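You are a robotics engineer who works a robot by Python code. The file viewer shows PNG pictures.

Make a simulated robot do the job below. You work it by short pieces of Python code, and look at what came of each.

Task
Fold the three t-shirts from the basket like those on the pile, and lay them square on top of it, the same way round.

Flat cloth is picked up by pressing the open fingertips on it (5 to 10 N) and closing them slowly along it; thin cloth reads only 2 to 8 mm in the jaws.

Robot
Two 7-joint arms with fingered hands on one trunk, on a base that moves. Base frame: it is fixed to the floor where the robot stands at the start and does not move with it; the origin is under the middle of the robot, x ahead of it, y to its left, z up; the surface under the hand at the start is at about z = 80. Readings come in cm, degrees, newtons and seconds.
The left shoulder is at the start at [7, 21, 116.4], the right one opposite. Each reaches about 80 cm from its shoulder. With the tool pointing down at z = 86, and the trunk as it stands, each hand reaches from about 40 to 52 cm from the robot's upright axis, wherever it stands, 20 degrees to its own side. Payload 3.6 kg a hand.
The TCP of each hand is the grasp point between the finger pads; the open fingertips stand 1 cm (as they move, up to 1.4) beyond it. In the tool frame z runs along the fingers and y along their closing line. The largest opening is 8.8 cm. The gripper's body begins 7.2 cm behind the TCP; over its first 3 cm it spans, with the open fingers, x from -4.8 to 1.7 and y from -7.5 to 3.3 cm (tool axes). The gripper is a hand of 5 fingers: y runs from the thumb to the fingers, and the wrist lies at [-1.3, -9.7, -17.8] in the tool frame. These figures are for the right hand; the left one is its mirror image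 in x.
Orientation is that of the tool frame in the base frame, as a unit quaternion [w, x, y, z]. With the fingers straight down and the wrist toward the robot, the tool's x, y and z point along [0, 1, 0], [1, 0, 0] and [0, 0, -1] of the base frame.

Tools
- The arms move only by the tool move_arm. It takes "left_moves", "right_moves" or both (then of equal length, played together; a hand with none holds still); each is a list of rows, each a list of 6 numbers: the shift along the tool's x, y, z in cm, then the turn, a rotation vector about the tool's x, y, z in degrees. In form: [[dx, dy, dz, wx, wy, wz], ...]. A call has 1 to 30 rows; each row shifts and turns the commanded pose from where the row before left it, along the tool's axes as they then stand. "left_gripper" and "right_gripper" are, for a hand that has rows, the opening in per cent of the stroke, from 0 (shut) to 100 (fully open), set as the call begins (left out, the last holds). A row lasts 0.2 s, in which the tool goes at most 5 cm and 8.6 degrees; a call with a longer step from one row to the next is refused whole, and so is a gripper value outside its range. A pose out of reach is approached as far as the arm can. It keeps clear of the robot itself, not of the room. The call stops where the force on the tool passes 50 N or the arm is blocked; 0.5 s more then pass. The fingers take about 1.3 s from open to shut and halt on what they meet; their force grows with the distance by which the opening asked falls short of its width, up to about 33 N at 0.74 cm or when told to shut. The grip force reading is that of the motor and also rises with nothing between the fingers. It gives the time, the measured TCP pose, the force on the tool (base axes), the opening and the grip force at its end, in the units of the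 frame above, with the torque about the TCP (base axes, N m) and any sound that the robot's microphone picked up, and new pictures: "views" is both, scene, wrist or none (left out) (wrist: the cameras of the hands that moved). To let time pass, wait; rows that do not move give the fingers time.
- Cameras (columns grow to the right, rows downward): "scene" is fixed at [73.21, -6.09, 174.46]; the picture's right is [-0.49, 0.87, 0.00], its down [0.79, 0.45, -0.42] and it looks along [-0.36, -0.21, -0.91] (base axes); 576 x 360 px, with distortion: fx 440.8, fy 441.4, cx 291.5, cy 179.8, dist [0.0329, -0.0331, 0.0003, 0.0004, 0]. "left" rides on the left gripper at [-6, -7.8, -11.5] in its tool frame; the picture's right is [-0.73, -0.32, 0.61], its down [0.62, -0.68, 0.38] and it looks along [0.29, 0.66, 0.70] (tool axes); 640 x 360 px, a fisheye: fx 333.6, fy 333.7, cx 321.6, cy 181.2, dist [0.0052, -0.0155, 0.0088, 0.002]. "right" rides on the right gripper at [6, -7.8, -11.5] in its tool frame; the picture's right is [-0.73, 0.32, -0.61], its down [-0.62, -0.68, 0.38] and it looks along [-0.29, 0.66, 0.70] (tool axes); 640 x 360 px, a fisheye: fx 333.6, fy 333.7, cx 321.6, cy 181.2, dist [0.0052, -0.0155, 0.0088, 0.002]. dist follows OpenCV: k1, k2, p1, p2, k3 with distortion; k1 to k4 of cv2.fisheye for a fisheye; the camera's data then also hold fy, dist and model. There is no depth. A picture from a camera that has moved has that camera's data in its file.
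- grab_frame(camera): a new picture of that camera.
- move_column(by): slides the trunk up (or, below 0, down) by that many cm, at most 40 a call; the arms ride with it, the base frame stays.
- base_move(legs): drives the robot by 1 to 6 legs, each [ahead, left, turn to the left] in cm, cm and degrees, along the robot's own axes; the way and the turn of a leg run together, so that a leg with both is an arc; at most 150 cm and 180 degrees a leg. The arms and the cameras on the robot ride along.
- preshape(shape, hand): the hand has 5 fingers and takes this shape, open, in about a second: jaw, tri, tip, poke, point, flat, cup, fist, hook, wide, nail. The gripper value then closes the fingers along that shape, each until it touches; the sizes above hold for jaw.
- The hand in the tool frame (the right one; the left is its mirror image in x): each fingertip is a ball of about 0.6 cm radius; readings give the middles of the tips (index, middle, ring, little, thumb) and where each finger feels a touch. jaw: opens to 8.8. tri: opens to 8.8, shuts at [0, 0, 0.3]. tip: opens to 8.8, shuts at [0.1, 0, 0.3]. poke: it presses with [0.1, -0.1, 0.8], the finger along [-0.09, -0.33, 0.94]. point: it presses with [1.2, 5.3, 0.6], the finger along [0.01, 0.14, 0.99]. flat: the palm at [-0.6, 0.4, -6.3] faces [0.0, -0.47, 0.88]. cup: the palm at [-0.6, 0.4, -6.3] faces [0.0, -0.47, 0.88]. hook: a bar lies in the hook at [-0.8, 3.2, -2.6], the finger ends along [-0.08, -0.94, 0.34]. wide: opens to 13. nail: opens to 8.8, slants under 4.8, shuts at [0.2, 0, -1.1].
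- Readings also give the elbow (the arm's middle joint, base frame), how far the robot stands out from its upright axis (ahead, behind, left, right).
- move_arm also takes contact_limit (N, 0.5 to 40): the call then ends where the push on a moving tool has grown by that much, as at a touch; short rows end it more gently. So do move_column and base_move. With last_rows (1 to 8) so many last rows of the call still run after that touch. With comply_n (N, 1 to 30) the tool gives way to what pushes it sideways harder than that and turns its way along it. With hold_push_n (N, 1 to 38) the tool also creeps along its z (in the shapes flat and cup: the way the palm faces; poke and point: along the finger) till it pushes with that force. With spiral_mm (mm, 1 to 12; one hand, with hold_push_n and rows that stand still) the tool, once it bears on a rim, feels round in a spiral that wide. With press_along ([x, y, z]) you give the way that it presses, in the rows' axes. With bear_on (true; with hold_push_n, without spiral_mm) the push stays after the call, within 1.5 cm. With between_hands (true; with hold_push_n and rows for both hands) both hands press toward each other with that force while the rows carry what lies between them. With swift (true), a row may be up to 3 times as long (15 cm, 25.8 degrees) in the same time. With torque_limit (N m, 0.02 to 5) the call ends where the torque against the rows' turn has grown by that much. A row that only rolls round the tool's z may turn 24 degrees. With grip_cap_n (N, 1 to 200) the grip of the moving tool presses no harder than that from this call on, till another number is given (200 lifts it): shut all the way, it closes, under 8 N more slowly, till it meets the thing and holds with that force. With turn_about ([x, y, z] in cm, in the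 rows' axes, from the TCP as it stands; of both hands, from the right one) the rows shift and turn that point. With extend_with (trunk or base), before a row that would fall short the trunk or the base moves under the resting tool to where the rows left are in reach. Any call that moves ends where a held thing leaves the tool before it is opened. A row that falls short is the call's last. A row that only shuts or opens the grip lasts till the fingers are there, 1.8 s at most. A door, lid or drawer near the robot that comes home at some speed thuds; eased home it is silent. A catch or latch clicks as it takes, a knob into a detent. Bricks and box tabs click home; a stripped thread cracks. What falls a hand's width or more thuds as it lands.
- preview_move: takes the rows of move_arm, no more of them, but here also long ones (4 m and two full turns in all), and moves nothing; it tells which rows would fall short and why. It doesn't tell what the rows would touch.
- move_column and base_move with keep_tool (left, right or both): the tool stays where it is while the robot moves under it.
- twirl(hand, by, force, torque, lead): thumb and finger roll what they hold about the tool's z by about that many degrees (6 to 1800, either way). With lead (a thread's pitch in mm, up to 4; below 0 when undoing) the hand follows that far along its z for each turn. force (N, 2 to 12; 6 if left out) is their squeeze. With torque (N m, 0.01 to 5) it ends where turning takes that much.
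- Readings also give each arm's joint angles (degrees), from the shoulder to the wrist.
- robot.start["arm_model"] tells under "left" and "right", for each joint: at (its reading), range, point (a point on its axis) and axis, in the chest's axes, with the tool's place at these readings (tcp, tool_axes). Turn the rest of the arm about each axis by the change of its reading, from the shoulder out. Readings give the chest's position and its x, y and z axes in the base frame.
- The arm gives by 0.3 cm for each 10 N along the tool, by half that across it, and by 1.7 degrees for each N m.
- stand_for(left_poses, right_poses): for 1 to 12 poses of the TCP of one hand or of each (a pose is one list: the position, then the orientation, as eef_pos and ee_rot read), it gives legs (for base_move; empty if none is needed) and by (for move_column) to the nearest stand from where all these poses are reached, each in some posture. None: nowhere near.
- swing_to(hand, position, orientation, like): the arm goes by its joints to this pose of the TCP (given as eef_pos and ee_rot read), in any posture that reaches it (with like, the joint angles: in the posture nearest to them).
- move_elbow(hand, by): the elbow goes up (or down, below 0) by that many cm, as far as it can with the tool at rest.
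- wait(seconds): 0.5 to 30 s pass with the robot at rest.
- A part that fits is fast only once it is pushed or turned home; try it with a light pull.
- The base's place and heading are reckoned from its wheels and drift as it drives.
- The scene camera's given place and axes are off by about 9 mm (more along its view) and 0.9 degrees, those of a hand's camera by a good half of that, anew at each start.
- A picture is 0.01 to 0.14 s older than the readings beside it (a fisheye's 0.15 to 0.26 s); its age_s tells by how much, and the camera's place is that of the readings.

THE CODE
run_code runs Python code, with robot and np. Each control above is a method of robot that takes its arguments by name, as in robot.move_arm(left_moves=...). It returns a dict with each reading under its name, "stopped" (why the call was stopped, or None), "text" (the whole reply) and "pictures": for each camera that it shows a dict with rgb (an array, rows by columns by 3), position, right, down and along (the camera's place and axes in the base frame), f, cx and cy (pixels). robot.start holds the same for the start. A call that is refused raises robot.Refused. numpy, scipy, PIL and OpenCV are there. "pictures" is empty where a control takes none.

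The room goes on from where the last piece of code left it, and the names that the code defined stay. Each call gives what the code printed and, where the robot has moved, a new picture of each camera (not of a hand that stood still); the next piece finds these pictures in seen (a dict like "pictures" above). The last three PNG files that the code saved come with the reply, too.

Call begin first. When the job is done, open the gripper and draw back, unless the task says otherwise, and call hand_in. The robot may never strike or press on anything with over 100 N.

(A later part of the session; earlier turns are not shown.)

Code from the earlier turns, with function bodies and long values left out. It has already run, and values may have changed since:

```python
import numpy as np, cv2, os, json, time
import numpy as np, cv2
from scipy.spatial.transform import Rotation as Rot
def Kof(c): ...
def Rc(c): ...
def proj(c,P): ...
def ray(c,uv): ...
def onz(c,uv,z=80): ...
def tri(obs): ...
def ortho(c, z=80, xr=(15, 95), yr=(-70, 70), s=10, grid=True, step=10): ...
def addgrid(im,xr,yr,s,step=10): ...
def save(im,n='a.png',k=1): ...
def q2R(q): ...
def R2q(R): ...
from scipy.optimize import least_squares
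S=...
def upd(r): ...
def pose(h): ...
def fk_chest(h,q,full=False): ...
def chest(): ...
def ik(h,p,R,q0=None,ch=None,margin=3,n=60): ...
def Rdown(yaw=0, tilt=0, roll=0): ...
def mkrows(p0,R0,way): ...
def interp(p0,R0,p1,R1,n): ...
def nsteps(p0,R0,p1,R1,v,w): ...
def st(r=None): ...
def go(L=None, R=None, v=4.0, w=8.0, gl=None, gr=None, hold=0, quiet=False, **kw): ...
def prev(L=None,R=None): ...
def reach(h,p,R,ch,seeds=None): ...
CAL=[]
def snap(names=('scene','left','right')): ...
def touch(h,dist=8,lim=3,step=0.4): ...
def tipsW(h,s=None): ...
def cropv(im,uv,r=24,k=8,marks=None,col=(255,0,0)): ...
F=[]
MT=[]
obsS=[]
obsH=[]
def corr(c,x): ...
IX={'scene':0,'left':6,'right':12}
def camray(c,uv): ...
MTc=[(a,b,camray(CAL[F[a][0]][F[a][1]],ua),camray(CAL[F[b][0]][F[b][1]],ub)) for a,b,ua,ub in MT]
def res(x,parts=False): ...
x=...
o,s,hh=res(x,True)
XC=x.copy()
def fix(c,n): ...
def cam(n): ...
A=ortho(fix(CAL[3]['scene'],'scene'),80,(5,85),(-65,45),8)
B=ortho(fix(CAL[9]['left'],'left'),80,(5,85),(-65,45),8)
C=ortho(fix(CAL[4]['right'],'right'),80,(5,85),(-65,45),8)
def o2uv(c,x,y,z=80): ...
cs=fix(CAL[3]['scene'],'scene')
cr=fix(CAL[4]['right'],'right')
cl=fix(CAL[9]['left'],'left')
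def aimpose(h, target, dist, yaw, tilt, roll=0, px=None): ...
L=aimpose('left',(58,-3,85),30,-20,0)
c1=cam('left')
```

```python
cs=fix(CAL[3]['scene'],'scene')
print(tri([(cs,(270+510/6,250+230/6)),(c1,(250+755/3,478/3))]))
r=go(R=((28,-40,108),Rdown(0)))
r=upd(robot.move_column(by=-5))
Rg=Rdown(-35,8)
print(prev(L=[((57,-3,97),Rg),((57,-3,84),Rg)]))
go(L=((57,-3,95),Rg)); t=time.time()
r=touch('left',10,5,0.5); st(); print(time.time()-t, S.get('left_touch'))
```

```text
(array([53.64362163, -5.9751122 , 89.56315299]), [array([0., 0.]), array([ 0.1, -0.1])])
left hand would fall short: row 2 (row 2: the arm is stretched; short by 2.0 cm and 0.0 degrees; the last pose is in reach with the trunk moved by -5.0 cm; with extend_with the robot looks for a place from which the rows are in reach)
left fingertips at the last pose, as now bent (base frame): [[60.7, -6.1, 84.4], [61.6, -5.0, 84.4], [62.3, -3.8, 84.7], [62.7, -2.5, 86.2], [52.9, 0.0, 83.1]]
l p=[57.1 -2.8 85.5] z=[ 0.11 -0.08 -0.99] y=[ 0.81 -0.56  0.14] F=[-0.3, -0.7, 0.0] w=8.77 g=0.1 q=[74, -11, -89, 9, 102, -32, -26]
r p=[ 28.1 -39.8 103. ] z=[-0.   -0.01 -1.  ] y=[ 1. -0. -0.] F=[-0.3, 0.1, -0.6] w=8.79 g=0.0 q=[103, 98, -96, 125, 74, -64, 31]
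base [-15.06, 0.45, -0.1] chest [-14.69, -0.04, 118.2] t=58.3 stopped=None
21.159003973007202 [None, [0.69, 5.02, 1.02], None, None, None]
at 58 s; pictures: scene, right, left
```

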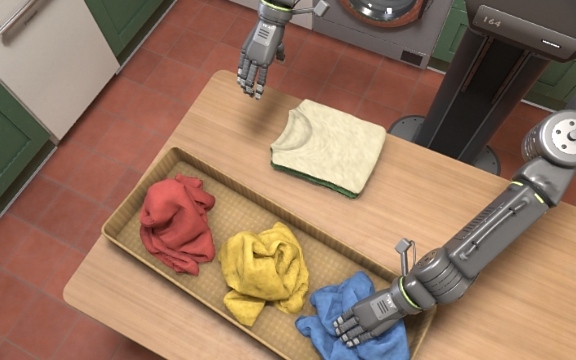

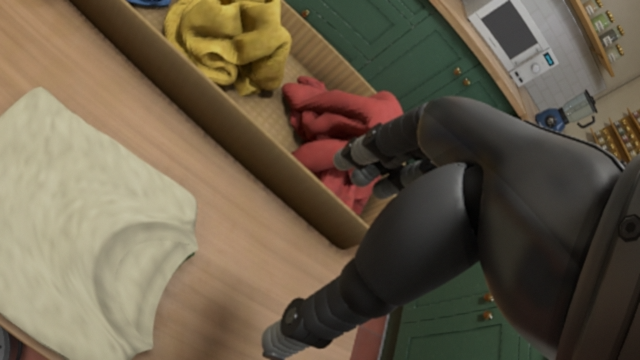

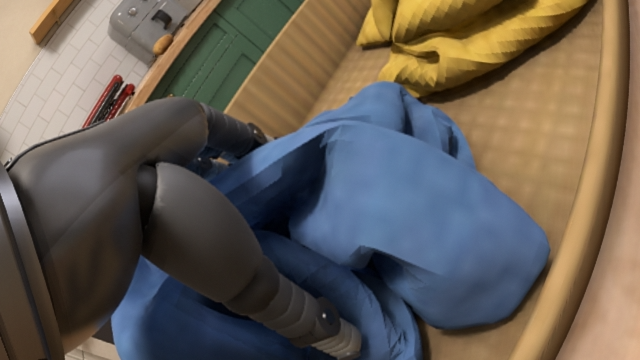

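```python
def grip(l=None,r=None,n=7,**kw):
    a={}
    if l is not None: a.update(left_moves=[[0.]*6]*n,left_gripper=l)
    if r is not None: a.update(right_moves=[[0.]*6]*n,right_gripper=r)
    return upd(robot.move_arm(**a,**kw))
t=time.time()
grip(l=0); st(); print(S.get('left_touch'),S['left_fingertips'])
go(L=((55,0,103),Rdown(-30,20)),v=3); st(); print(time.time()-t)
```

```text
l p=[57.1 -2.8 85.5] z=[ 0.11 -0.08 -0.99] y=[ 0.81 -0.56  0.14] F=[-0.4, 0.1, -0.1] w=2.85 g=0.0 q=[74, -11, -89, 9, 102, -32, -26]
r p=[ 28.1 -39.9 103. ] z=[-0.   -0.01 -1.  ] y=[ 1. -0. -0.] F=[0.2, -0.1, 0.0] w=8.79 g=0.0 q=[103, 98, -96, 125, 74, -64, 31]
base [-15.06, 0.45, -0.1] chest [-14.68, -0.04, 118.2] t=60.5 stopped=None
[None, [0.69, 5.02, 1.02], None, None, None] [[-0.55, 1.89, 0.43], [0.9, 1.96, 0.21], [2.25, 1.88, -0.03], [3.61, 2.1, -0.97], [0.06, -2.3, 0.33]]
l p=[ 54.7  -0.  103.3] z=[ 0.3  -0.17 -0.94] y=[ 0.81 -0.47  0.34] F=[-0.9, 0.4, 0.1] w=0.01 g=32.8 q=[95, 21, -101, 73, 62, -32, 42]
r p=[ 28.  -39.9 103.1] z=[ 0.   -0.01 -1.  ] y=[ 1.  0. -0.] F=[-0.1, 0.2, 0.1] w=8.79 g=0.0 q=[103, 98, -96, 125, 74, -64, 31]
base [-15.06, 0.45, -0.1] chest [-14.69, -0.05, 118.08] t=62.7 stopped=None
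58.9956214427948
at 63 s; pictures: scene, left
```

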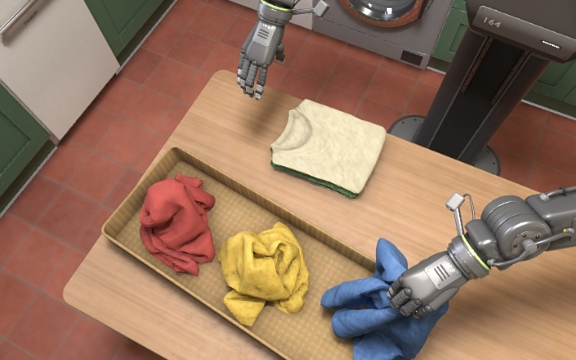

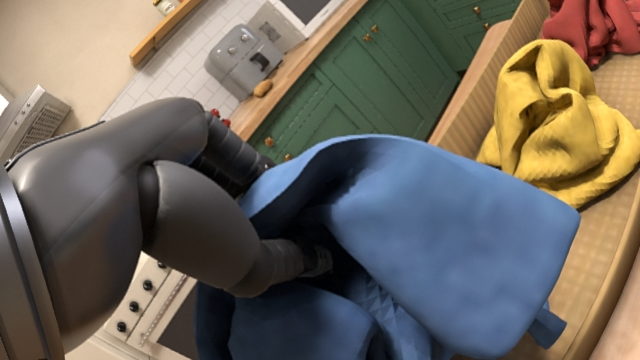

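```python
t=time.time()
r=upd(robot.move_column(by=20)); 
print(prev(L=[((50,0,140),Rdown(-30,60)),((32,10,140),Rdown(-40,60))]))
go(L=[((50,0,140),Rdown(-30,60)),((32,10,140),Rdown(-40,60))],R=((25,-30,112),Rdown(45,20))); st(); print(time.time()-t)
```

```text
every row is in reach
left fingertips at the last pose, as now bent (base frame): [[32.0, 9.2, 140.3], [33.0, 10.4, 140.1], [33.5, 11.8, 140.1], [33.5, 13.3, 140.5], [31.5, 10.2, 138.8]]
l p=[ 31.7   9.9 140.1] z=[ 0.67 -0.55 -0.5 ] y=[ 0.38 -0.32  0.86] F=[0.6, -0.3, -0.2] w=0.01 g=33.3 q=[73, 73, -66, 142, 4, -28, 84]
r p=[ 24.8 -30.  112.1] z=[ 0.24  0.24 -0.94] y=[0.67 0.66 0.34] F=[-0.8, 0.3, -0.2] w=8.79 g=0.0 q=[100, 100, -125, 124, 119, -20, -53]
base [-15.06, 0.45, -0.1] chest [-14.71, 0.17, 138.5] t=73.6 stopped=None
223.14627504348755
at 74 s; pictures: scene, right, left
```

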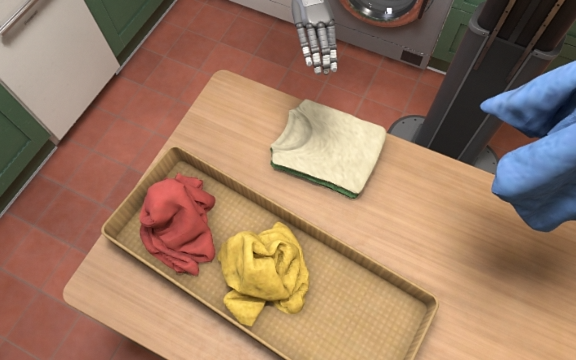

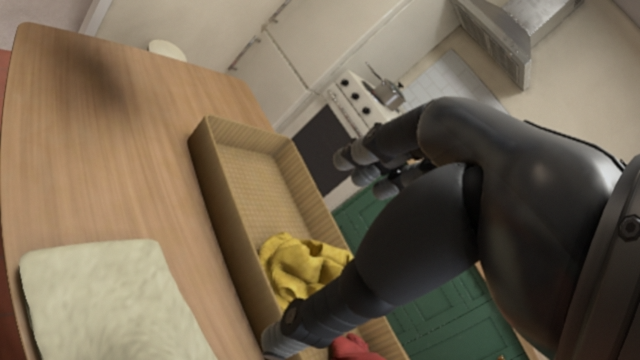

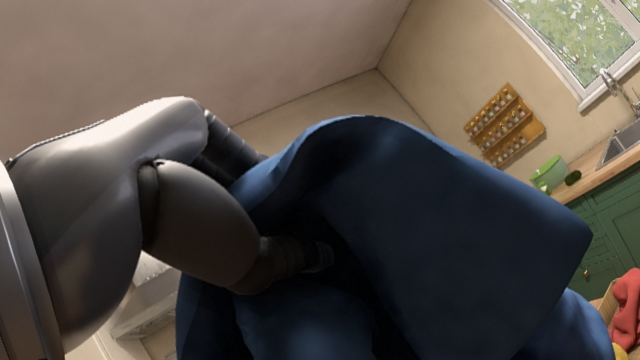

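```python
def persp(c,target,fov=60,size=(700,900),up=(0,0,1)):
    p=np.array(c['position']); a=np.array(target,float)-p; a/=np.linalg.norm(a)
    r=np.cross(a,up); r/=np.linalg.norm(r); d=np.cross(a,r)
    W,H=size; f=H/2/np.tan(np.radians(fov/2))
    U,V=np.meshgrid(np.arange(W)-W/2,np.arange(H)-H/2)
    P=p+(a*f+r*U[...,None]+d*V[...,None])
    uv=proj(c,P).astype(np.float32)
    im=cv2.remap(c['rgb'],uv[...,0],uv[...,1],cv2.INTER_CUBIC)
    return dict(position=p,right=r,down=d,along=a,f=f,fy=f,cx=W/2,cy=H/2,dist=np.zeros(5),model='radial',rgb=im)
t=time.time()
R=aimpose('right',(32,10,120),45,55,55); print(R[0]); print(prev(R=R))
go(R=R,v=5,w=8.5); st(); print(time.time()-t)
c2=persp(cam('right'),(32,10,122),70); save(c2['rgb'])
```

```text
[ 18.64292902 -18.32505932 125.84511512]
every row is in reach
right fingertips at the last pose, as now bent (base frame): [[19.9, -15.8, 129.7], [21.1, -16.5, 129.7], [22.1, -17.5, 129.9], [22.3, -19.4, 130.6], [17.0, -20.8, 121.6]]
l p=[ 31.8  10.2 140. ] z=[ 0.66 -0.56 -0.5 ] y=[ 0.38 -0.32  0.87] F=[-0.6, -0.6, 0.4] w=0.01 g=32.6 q=[72, 73, -66, 142, 4, -28, 85]
r p=[ 18.9 -18.4 125.8] z=[ 0.47  0.67 -0.57] y=[0.32 0.47 0.82] F=[0.0, 0.2, 0.3] w=8.79 g=0.1 q=[128, 123, -144, 144, 148, -26, -85]
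base [-15.06, 0.45, -0.1] chest [-14.72, 0.21, 138.5] t=77.4 stopped=None
46.47536301612854
at 78 s; pictures: scene, right, a.png
```

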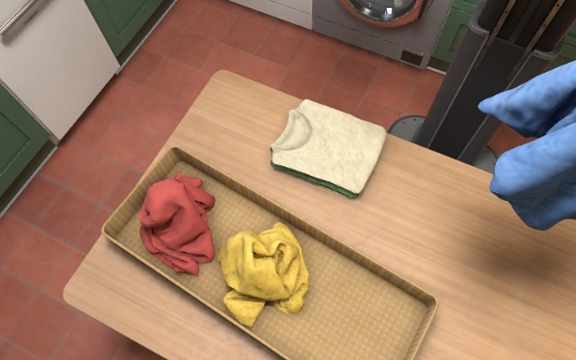

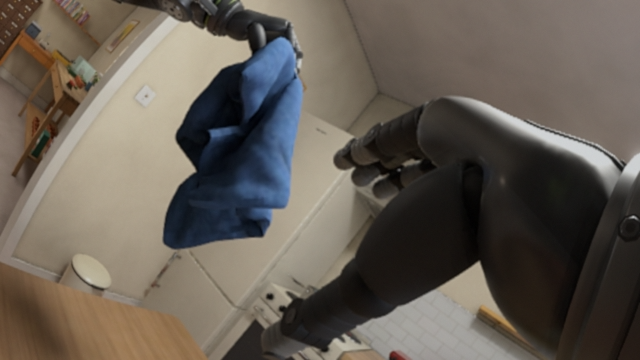

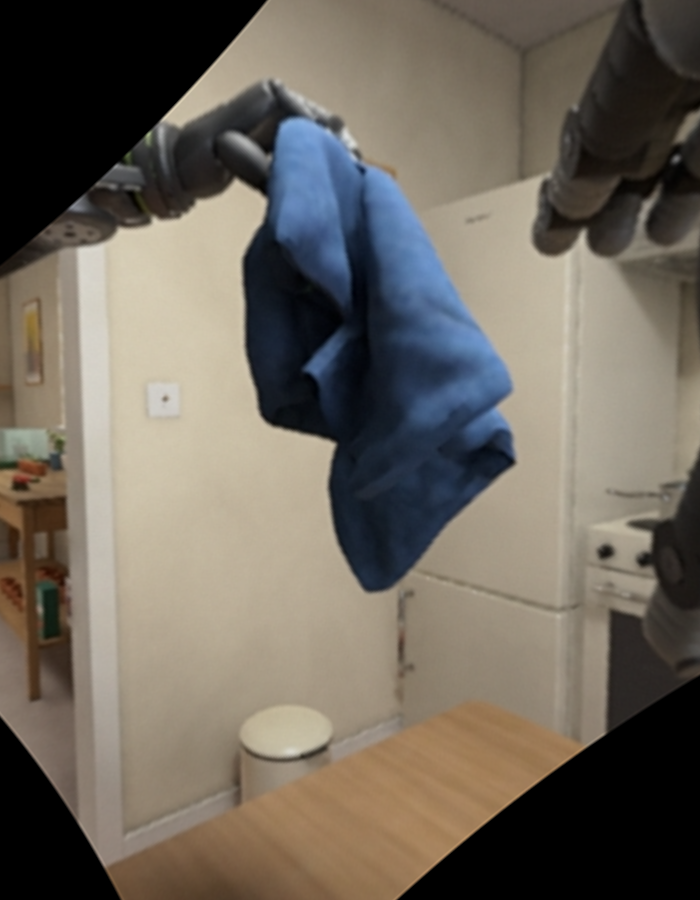

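```python
def epi(cA,uvs,cB,k=2,d=(15,80)):
    im=cv2.resize(cB['rgb'],None,fx=k,fy=k,interpolation=cv2.INTER_CUBIC)
    cols=[(255,0,0),(0,255,0),(255,255,0),(255,0,255),(0,255,255)]
    for i,uv in enumerate(uvs):
        r=ray(cA,uv)[0]
        for dd in np.arange(d[0],d[1],2.):
            P=cA['position']+r*dd; q=(proj(cB,P)+.5)*k
            cv2.circle(im,(int(q[0]),int(q[1])),2,cols[i%5],-1)
            if int(dd)%10<2: cv2.putText(im,'%d'%dd,(int(q[0]),int(q[1])),0,.4,cols[i%5],1)
    return im
cs=cam('scene')
save(epi(c2,[(375,590),(513,460),(512,388),(305,370),(268,420)],cs,3)[:900,900:])
for uv in [(375,590),(513,460),(512,388)]: print(c2['position']+ray(c2,uv)[0]*45)
```

```text
[ 32.57990321   7.85594473 112.50863314]
[ 40.42572301   2.75327524 121.40037366]
[ 40.45044491   2.97992087 126.26915009]
at 80 s; pictures: a.png
```

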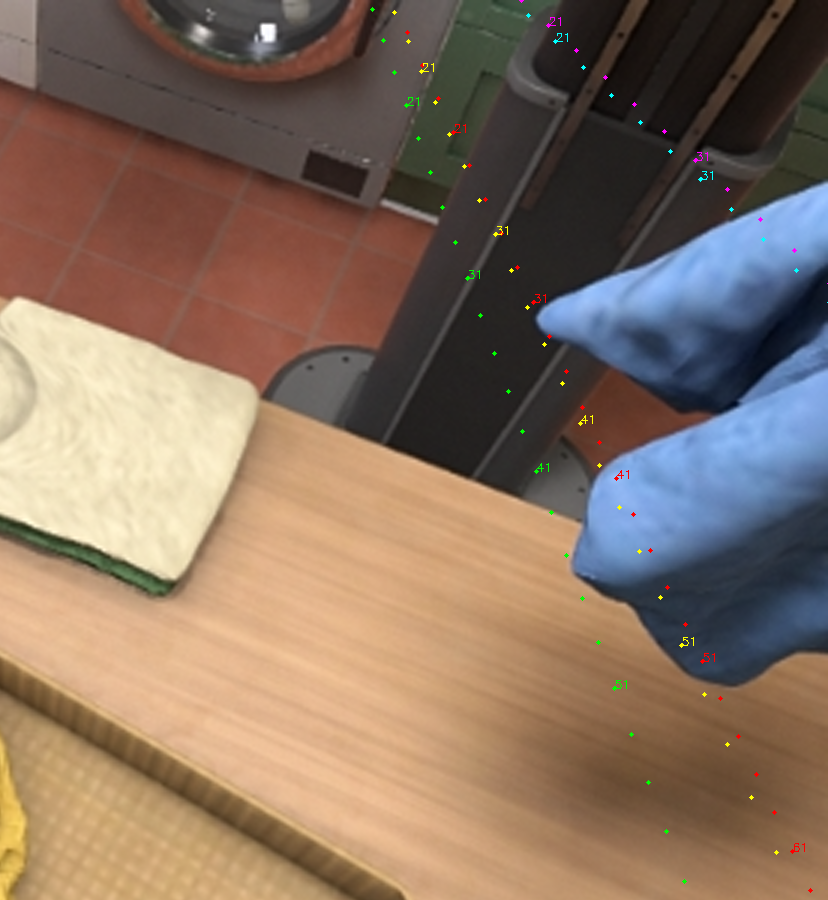

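```python
t=time.time()
Lw=[((30,-4,122),Rdown(-40,45)),((29,-4,109),Rdown(-40,30)),((28,10,98),Rdown(-35,15)),((28,24,88),Rdown(-30,5))]
Rw=[((24,-36,118),Rdown(30,40)),((28,-40,112),Rdown(20,20))]
print(prev(L=Lw,R=Rw+Rw[-1:]*2))
```

```text
every row is in reach
left fingertips at the last pose, as now bent (base frame): [[28.4, 23.1, 87.6], [29.1, 24.6, 87.6], [29.4, 26.1, 87.9], [29.9, 27.1, 89.0], [27.1, 24.4, 87.6]]
right fingertips at the last pose, as now bent (base frame): [[31.9, -38.1, 113.4], [32.5, -39.3, 113.3], [32.9, -40.7, 113.6], [32.6, -42.2, 115.0], [23.3, -41.7, 110.1]]
at 80 s; pictures: scene
```

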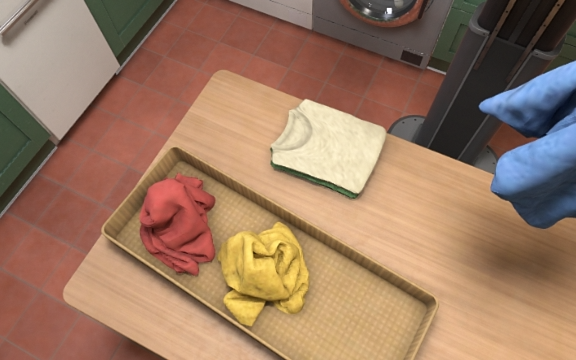

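```python
t=time.time()
go(L=Lw,R=Rw,v=4.8,w=8.5); st(); print(time.time()-t)
cs=cam('scene'); save(ortho(cs,81,(0,60),(-25,45),14))
```

```text
l p=[28.2 24.  88.1] z=[ 0.08 -0.04 -1.  ] y=[ 0.86 -0.5   0.09] F=[-0.4, -0.1, 0.6] w=0.01 g=33.0 q=[46, 60, -99, 98, -4, -18, 75]
r p=[ 27.5 -39.8 111.8] z=[ 0.32  0.12 -0.94] y=[0.88 0.32 0.34] F=[0.8, 0.4, -1.3] w=8.79 g=0.1 q=[50, 103, -82, 118, 120, -2, -39]
base [-15.06, 0.45, -0.1] chest [-14.75, 0.05, 138.02] t=84.6 stopped=None
98.06990361213684
at 85 s; pictures: scene, right, left, a.png
```

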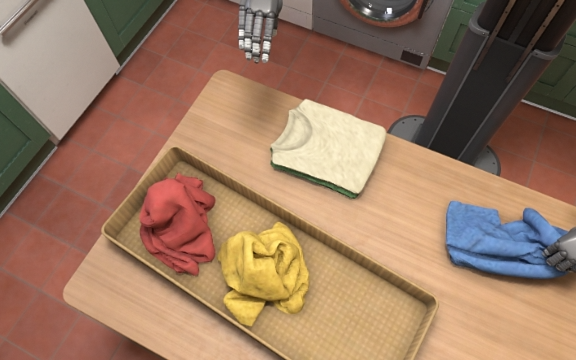

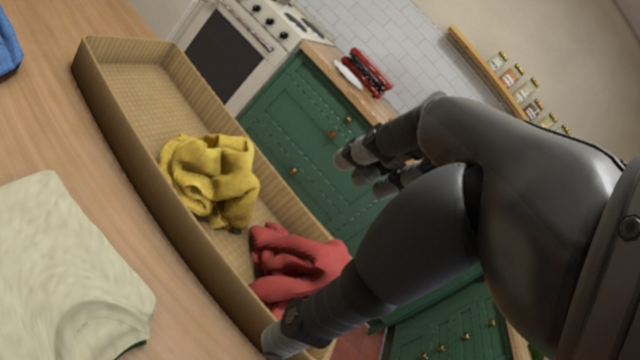

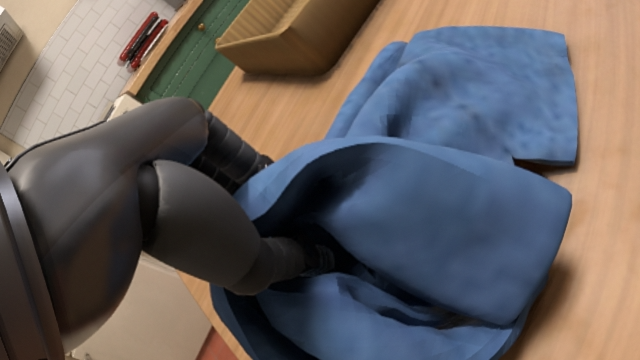

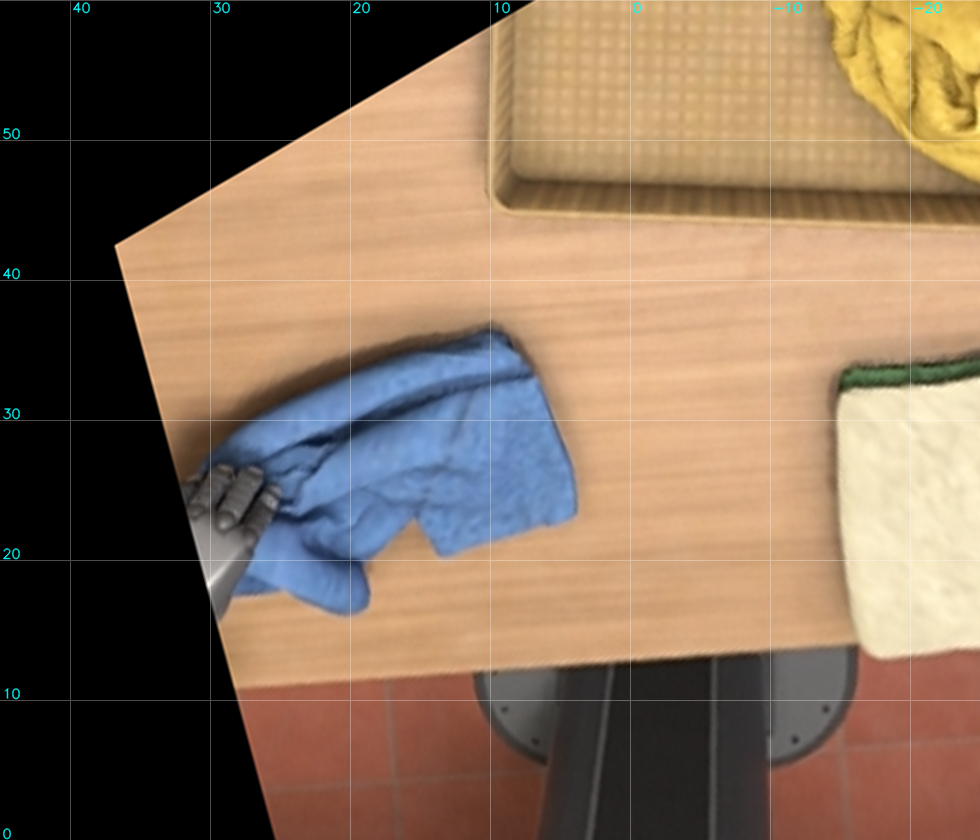

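```python
t=time.time()
go(L=((29,23,85),None),gl=70,hold=4)
L=aimpose('left',(27,20,81),32,-10,0); print(L[0])
go(L=[((29,24,96),None),L],gl=100); st(); print(time.time()-t)
cs=cam('scene'); cl=cam('left'); save(np.hstack([ortho(cs,81,(5,50),(-5,42),15),ortho(cl,82,(5,50),(-5,42),15)]))
```

```text
[20.98040349 27.11491406 98.50939919]
l p=[21.  26.9 98.6] z=[-0.  0. -1.] y=[ 0.99 -0.17 -0.  ] F=[0.3, -0.2, -0.5] w=8.80 g=0.0 q=[59, 79, -109, 130, 6, -45, 82]
r p=[ 27.5 -40.  111.7] z=[ 0.32  0.12 -0.94] y=[0.88 0.32 0.34] F=[-0.8, 0.6, -0.8] w=8.79 g=0.0 q=[50, 102, -82, 118, 120, -2, -39]
base [-15.06, 0.45, -0.1] chest [-14.8, 0.09, 138.14] t=92.1 stopped=None
161.6260426044464
at 92 s; pictures: scene, left, a.png
```

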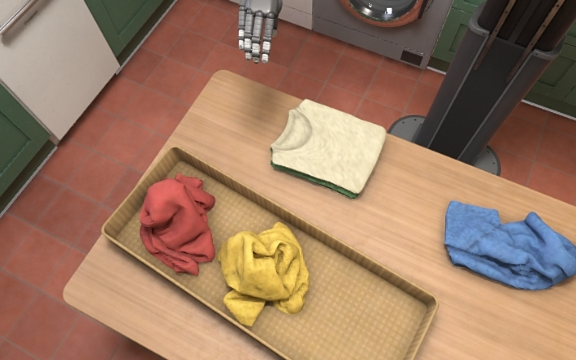

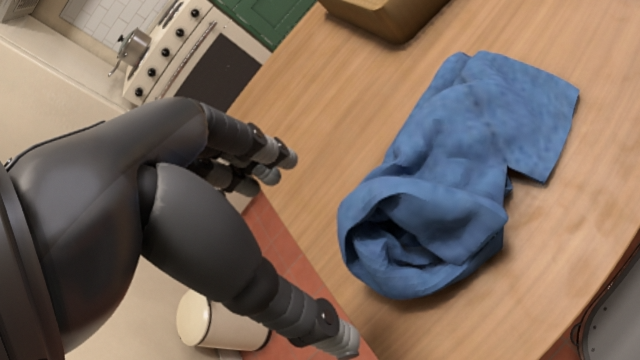

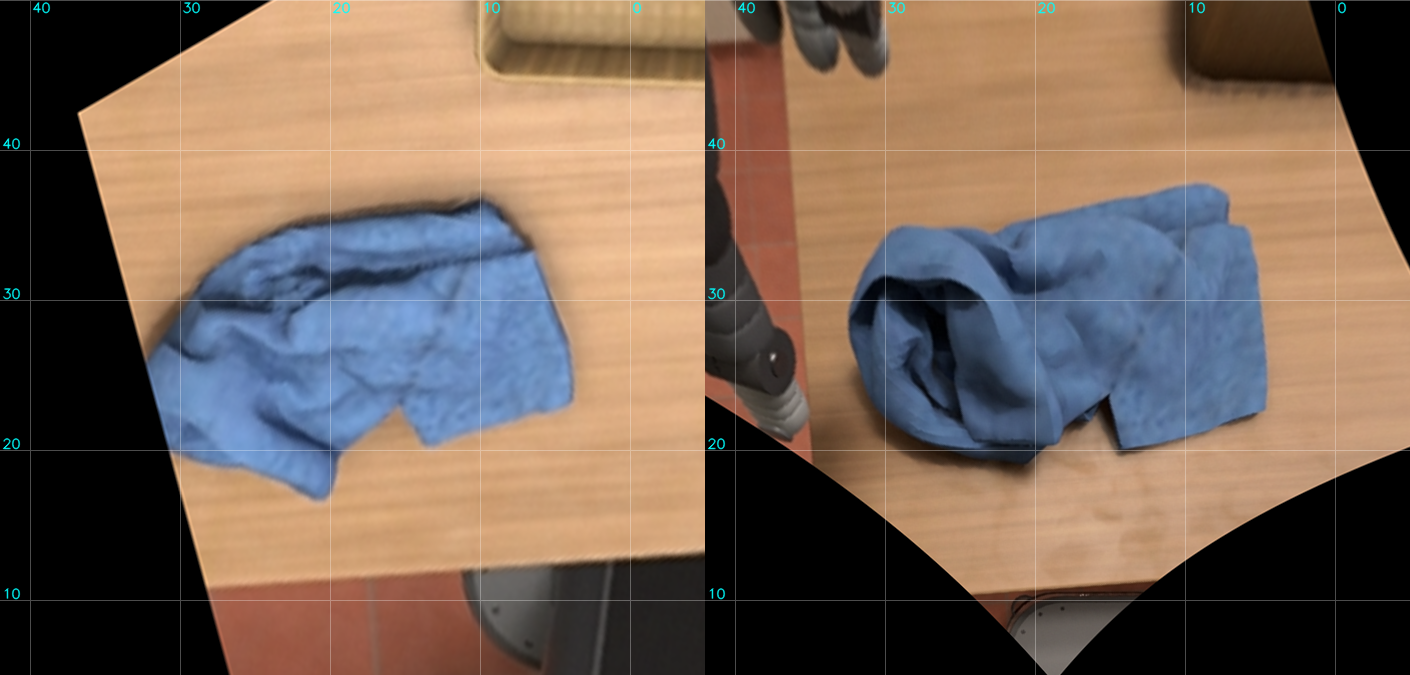

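```python
t=time.time()
print(tri([(cs,o2uv(cs,33.2,6.6,81)),(cl,o2uv(cl,34.7,5.8,82))]))
Rg=Rdown(-82,0)
Lw=[((29.5,7.6,90),Rg),((29.5,7.6,83),Rg)]
print(prev(L=Lw))
go(L=Lw,gl=55,v=4.8,w=8.5)
r=upd(robot.move_arm(left_moves=[[0.]*6]*3,hold_push_n=6)); st(); print(S.get('left_touch')); print(time.time()-t)
```

```text
(array([33.98818585,  6.32337921, 82.85203398]), [array([-0. , -0.1]), array([-0.1,  0.1])])
every row is in reach
left fingertips at the last pose, as now bent (base frame): [[29.6, 2.7, 82.7], [31.0, 2.8, 82.6], [32.4, 2.9, 82.8], [33.6, 3.6, 84.4], [28.7, 12.6, 82.7]]
l p=[29.4  7.5 82.4] z=[ 0.01  0.   -1.  ] y=[ 0.14 -0.99  0.  ] F=[0.2, 0.1, 0.2] w=4.82 g=0.1 q=[70, 16, -144, 67, 27, 14, 46]
r p=[ 27.6 -39.9 111.7] z=[ 0.32  0.12 -0.94] y=[0.88 0.32 0.34] F=[0.2, -0.4, -0.1] w=8.79 g=0.0 q=[50, 103, -82, 119, 120, -1, -39]
base [-15.06, 0.45, -0.1] chest [-14.71, -0.12, 138.17] t=96.1 stopped=None
[None, [0.69, 5.02, 1.02], None, None, None]
21.679214000701904
at 96 s; pictures: scene, left
```

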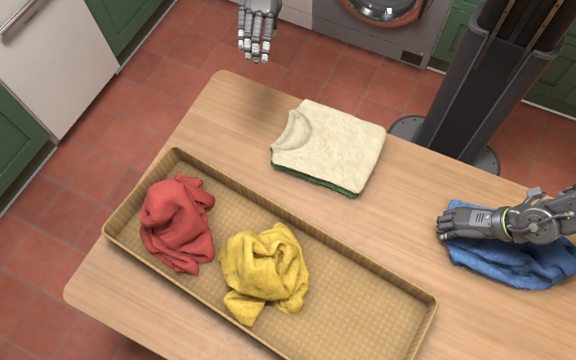

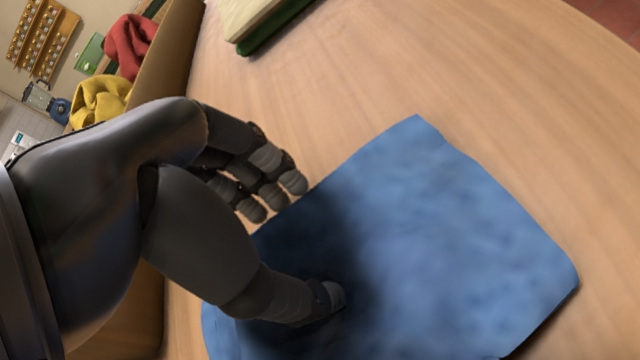

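```python
def upd(r):
    S.pop('left_touch',None); S.pop('right_touch',None)
    for k,v in r.items():
        if k!='pictures': S[k]=v
    return r
t=time.time()
r=upd(robot.move_arm(left_moves=[[0,0,0.4,0,0,0]]*3+[[0.]*6]*1,hold_push_n=6)); st(); print(S.get('left_touch'))
r=upd(robot.move_arm(left_moves=[[0.]*6]*1,left_gripper=0,hold_push_n=6)); st(); print(S.get('left_touch'),r['text'].split('\n')[-1]); print(time.time()-t)
```

```text
l p=[29.5  7.6 81.7] z=[ 0.01  0.   -1.  ] y=[ 0.14 -0.99 -0.  ] F=[0.1, 0.5, 8.9] w=4.76 g=0.1 q=[69, 15, -144, 64, 27, 16, 46]
r p=[ 27.5 -40.  111.8] z=[ 0.32  0.12 -0.94] y=[0.88 0.32 0.34] F=[-0.1, -0.2, 0.4] w=8.79 g=0.0 q=[50, 103, -82, 118, 120, -1, -39]
base [-15.06, 0.45, -0.1] chest [-14.75, -0.08, 138.14] t=97.6 stopped=None
None
l p=[29.4  7.4 81.7] z=[ 0.01  0.   -1.  ] y=[ 0.14 -0.99 -0.  ] F=[-0.1, 1.9, 8.2] w=3.28 g=0.1 q=[69, 15, -144, 64, 27, 16, 46]
r p=[ 27.5 -39.9 111.8] z=[ 0.32  0.12 -0.94] y=[0.88 0.32 0.34] F=[-1.4, -0.5, -0.3] w=8.79 g=0.0 q=[50, 102, -82, 118, 120, -2, -39]
base [-15.06, 0.45, -0.1] chest [-14.77, -0.05, 138.14] t=98.5 stopped=None
None chest axes: [[1.0, 0.0014, -0.0012], [-0.0014, 1.0, 0.0012], [0.0012, -0.0012, 1.0]]
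28.498204231262207
at 99 s; pictures: scene, left
```

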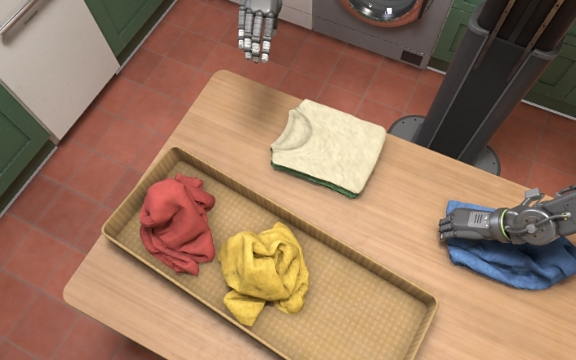

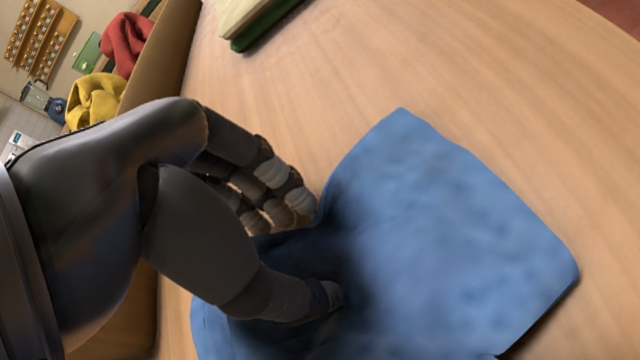

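```python
t=time.time()
r=upd(robot.move_arm(left_moves=[[0.]*6]*4,left_gripper=0,hold_push_n=6)); st(); print(S.get('left_touch'))
go(L=((29.4,7.5,92),None),v=3); st(); print(S.get('left_touch')); print(time.time()-t)
```

```text
l p=[29.5  7.6 81.6] z=[ 0. -0. -1.] y=[ 0.14 -0.99  0.  ] F=[0.4, -0.7, 6.2] w=0.00 g=33.0 q=[68, 15, -144, 64, 27, 16, 46]
r p=[ 27.5 -40.  111.8] z=[ 0.32  0.12 -0.94] y=[0.88 0.32 0.34] F=[-0.3, -0.4, -0.4] w=8.79 g=0.1 q=[50, 103, -82, 118, 120, -1, -39]
base [-15.06, 0.45, -0.1] chest [-14.74, -0.09, 138.14] t=101.4 stopped=None
None
l p=[29.3  7.5 91.7] z=[ 0. -0. -1.] y=[ 0.14 -0.99  0.  ] F=[-0.4, -0.1, -0.1] w=0.00 g=32.8 q=[87, 22, -146, 88, 28, 8, 49]
r p=[ 27.6 -39.9 111.8] z=[ 0.32  0.12 -0.94] y=[0.88 0.32 0.34] F=[-0.2, 0.3, -0.1] w=8.79 g=0.0 q=[50, 103, -82, 119, 120, -1, -39]
base [-15.06, 0.45, -0.1] chest [-14.69, -0.1, 138.21] t=102.8 stopped=None
None
51.52888107299805
at 103 s; pictures: scene, left
```

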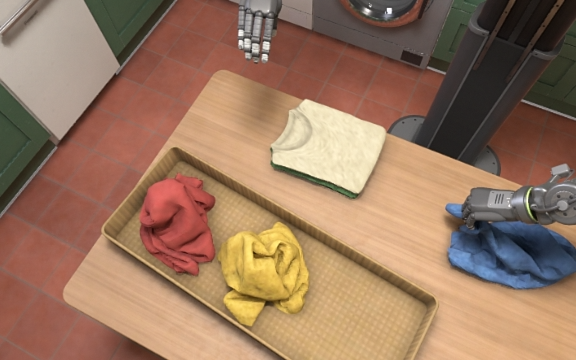

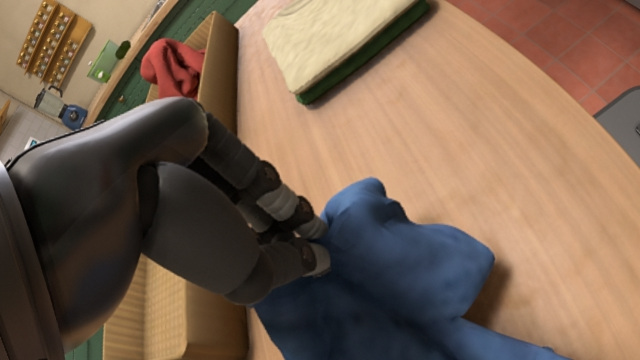

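```python
CT={}
for h in('left','right'):
    c=fix(CAL[3][h],h); s=CAL[3]['S']; p0=np.array(s[h+'_eef_pos']); R0=q2R(s[h+'_ee_rot'])
    CT[h]=dict(c); CT[h].update(position=R0.T@(c['position']-p0),right=R0.T@c['right'],down=R0.T@c['down'],along=R0.T@c['along'])
def aimpose(h,target,dist,yaw,tilt,roll=0,px=None):
    R=Rdown(yaw,tilt,roll)
    if px is None: px=(450,190) if h=='left' else (190,190)
    return np.array(target)-R@(CT[h]['position']+ray(CT[h],px)[0]*dist),R
R=aimpose('right',(34,8,112),50,50,50); print(R[0])
Lw=[((31,10,112),Rdown(-60,25)),((35,8,136),Rdown(-40,50))]
print(prev(L=Lw,R=[R,R]))
t=time.time()
go(L=Lw,R=[R],v=4.8,w=8.5); st(); print(time.time()-t)
cs=cam('scene'); c2=persp(cam('right'),(34,8,112),75); save(c2['rgb'])
```

```text
[ 15.30351526 -22.38604292 121.37951542]
every row is in reach
left fingertips at the last pose, as now bent (base frame): [[34.7, 7.6, 135.8], [35.6, 8.7, 135.6], [36.5, 9.8, 135.9], [36.7, 11.2, 136.7], [34.3, 8.4, 135.0]]
right fingertips at the last pose, as now bent (base frame): [[17.1, -19.5, 125.1], [18.3, -20.3, 125.1], [19.2, -21.4, 125.3], [19.4, -23.3, 126.1], [13.4, -24.8, 117.5]]
l p=[ 35.    8.2 136. ] z=[ 0.59 -0.49 -0.64] y=[ 0.49 -0.41  0.76] F=[-0.1, -0.5, -0.3] w=0.00 g=33.4 q=[87, 66, -82, 135, 17, -30, 76]
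r p=[ 15.3 -22.3 121.6] z=[ 0.5   0.59 -0.64] y=[0.41 0.48 0.77] F=[-0.1, 0.4, 0.5] w=8.79 g=0.0 q=[114, 135, -135, 144, 145, -33, -88]
base [-15.06, 0.45, -0.1] chest [-14.72, 0.04, 137.91] t=106.5 stopped=None
34.84245324134827
at 107 s; pictures: scene, right, left, a.png
```

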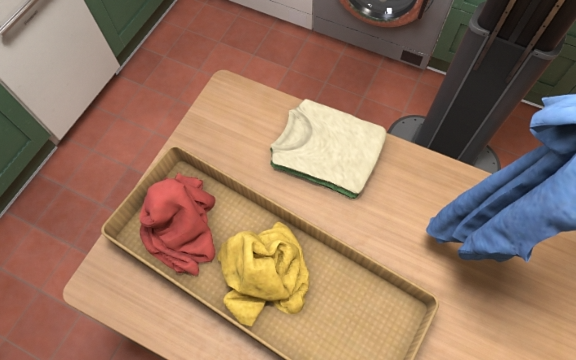

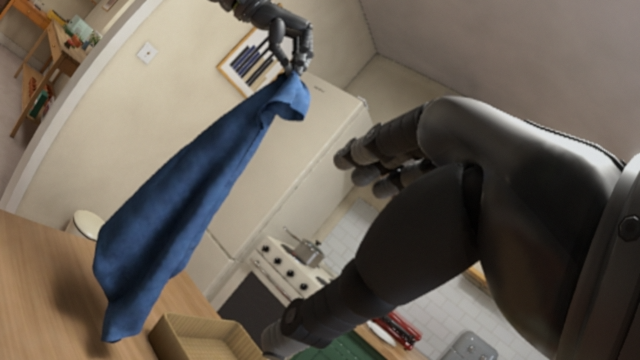

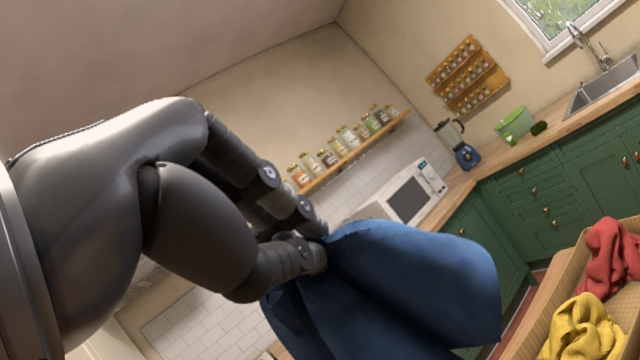

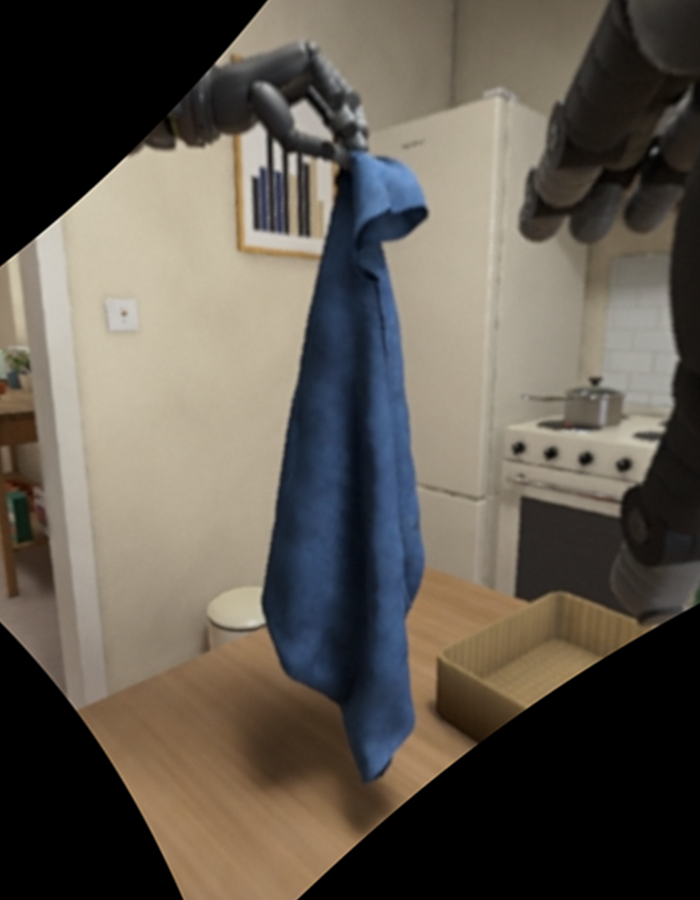

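```python
R=aimpose('right',(32,-4,114),45,80,45); print(R[0])
Lw=[((30,-4,137),Rdown(-95,45))]
print(prev(L=Lw,R=[R]))
t=time.time()
go(L=Lw,R=[R],v=4.8,w=8.5); st(); print(time.time()-t)
cs=cam('scene'); c2=persp(cam('right'),(30,-4,112),75); save(c2['rgb'])
save(cs['rgb'][:260,330:],'b.png',4)
```

```text
[ 32.05747882 -34.03146897 124.94762555]
right hand would fall short: row 1 (row 1: joint 3, 5 at its end (1 is at the shoulder); short by 8.4 cm and 13.0 degrees; another posture of the arm reaches the last pose; with extend_with the robot looks for a place from which the rows are in reach)
left fingertips at the last pose, as now bent (base frame): [[29.4, -4.4, 136.9], [30.9, -4.4, 136.7], [32.3, -4.4, 136.9], [33.5, -3.8, 137.8], [30.1, -3.5, 136.2]]
right fingertips at the last pose, as now bent (base frame): [[32.3, -30.4, 128.1], [33.7, -30.5, 128.1], [35.0, -30.9, 128.3], [36.1, -32.4, 129.3], [31.5, -37.5, 121.2]]
left off by 3.6 cm 15.8 deg [ 31.7  -0.8 136.8]
right off by 8.3 cm 12.0 deg [ 25.4 -29.4 123.3]
l p=[ 31.7  -0.8 136.8] z=[ 0.14 -0.71 -0.69] y=[ 0.12 -0.68  0.72] F=[0.0, -0.9, -0.5] w=0.00 g=33.0 q=[121, 47, -121, 115, 37, 20, 65]
r p=[ 25.4 -29.4 123.3] z=[ 0.27  0.68 -0.68] y=[0.25 0.64 0.73] F=[-0.3, 0.2, -0.8] w=8.79 g=0.0 q=[137, 104, -146, 110, 164, -56, -93]
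base [-15.06, 0.45, -0.1] chest [-14.7, 0.03, 137.81] t=111.9 stopped=None
22.52305030822754
at 112 s; pictures: scene, right, left, a.png, b.png
```

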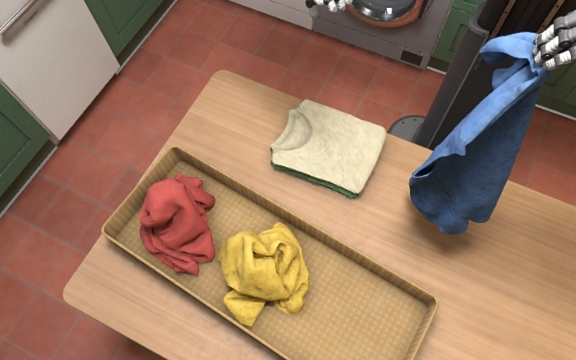

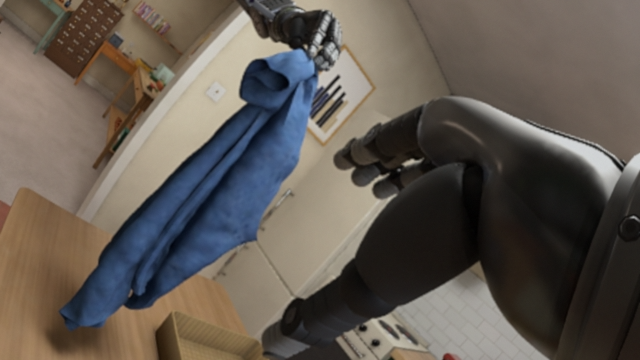

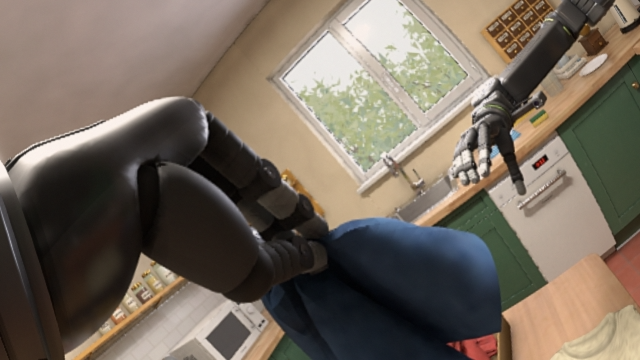

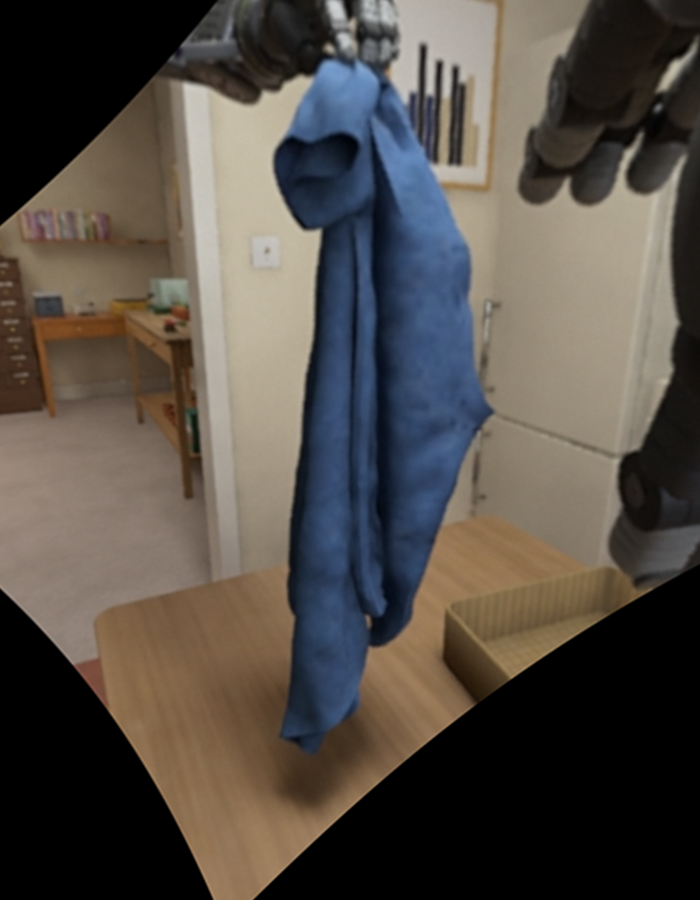

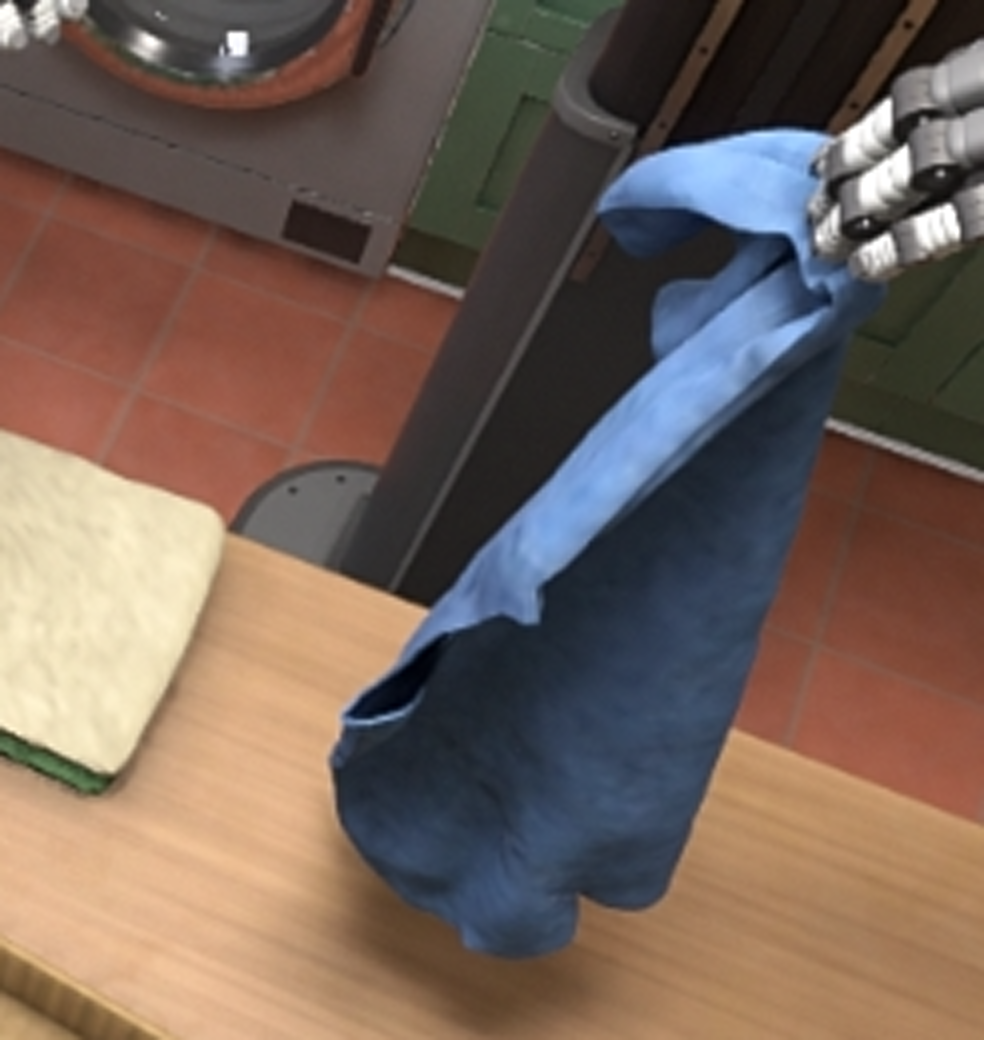

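```python
cs=cam('scene'); cr=cam('right'); c2=persp(cr,(32,-2,112),70,(700,1000)); 
c3=persp(cs,(33,-2,112),40,(900,1000))
save(np.hstack([c2['rgb'],c3['rgb']]))
```

```text
at 115 s; pictures: a.png
```

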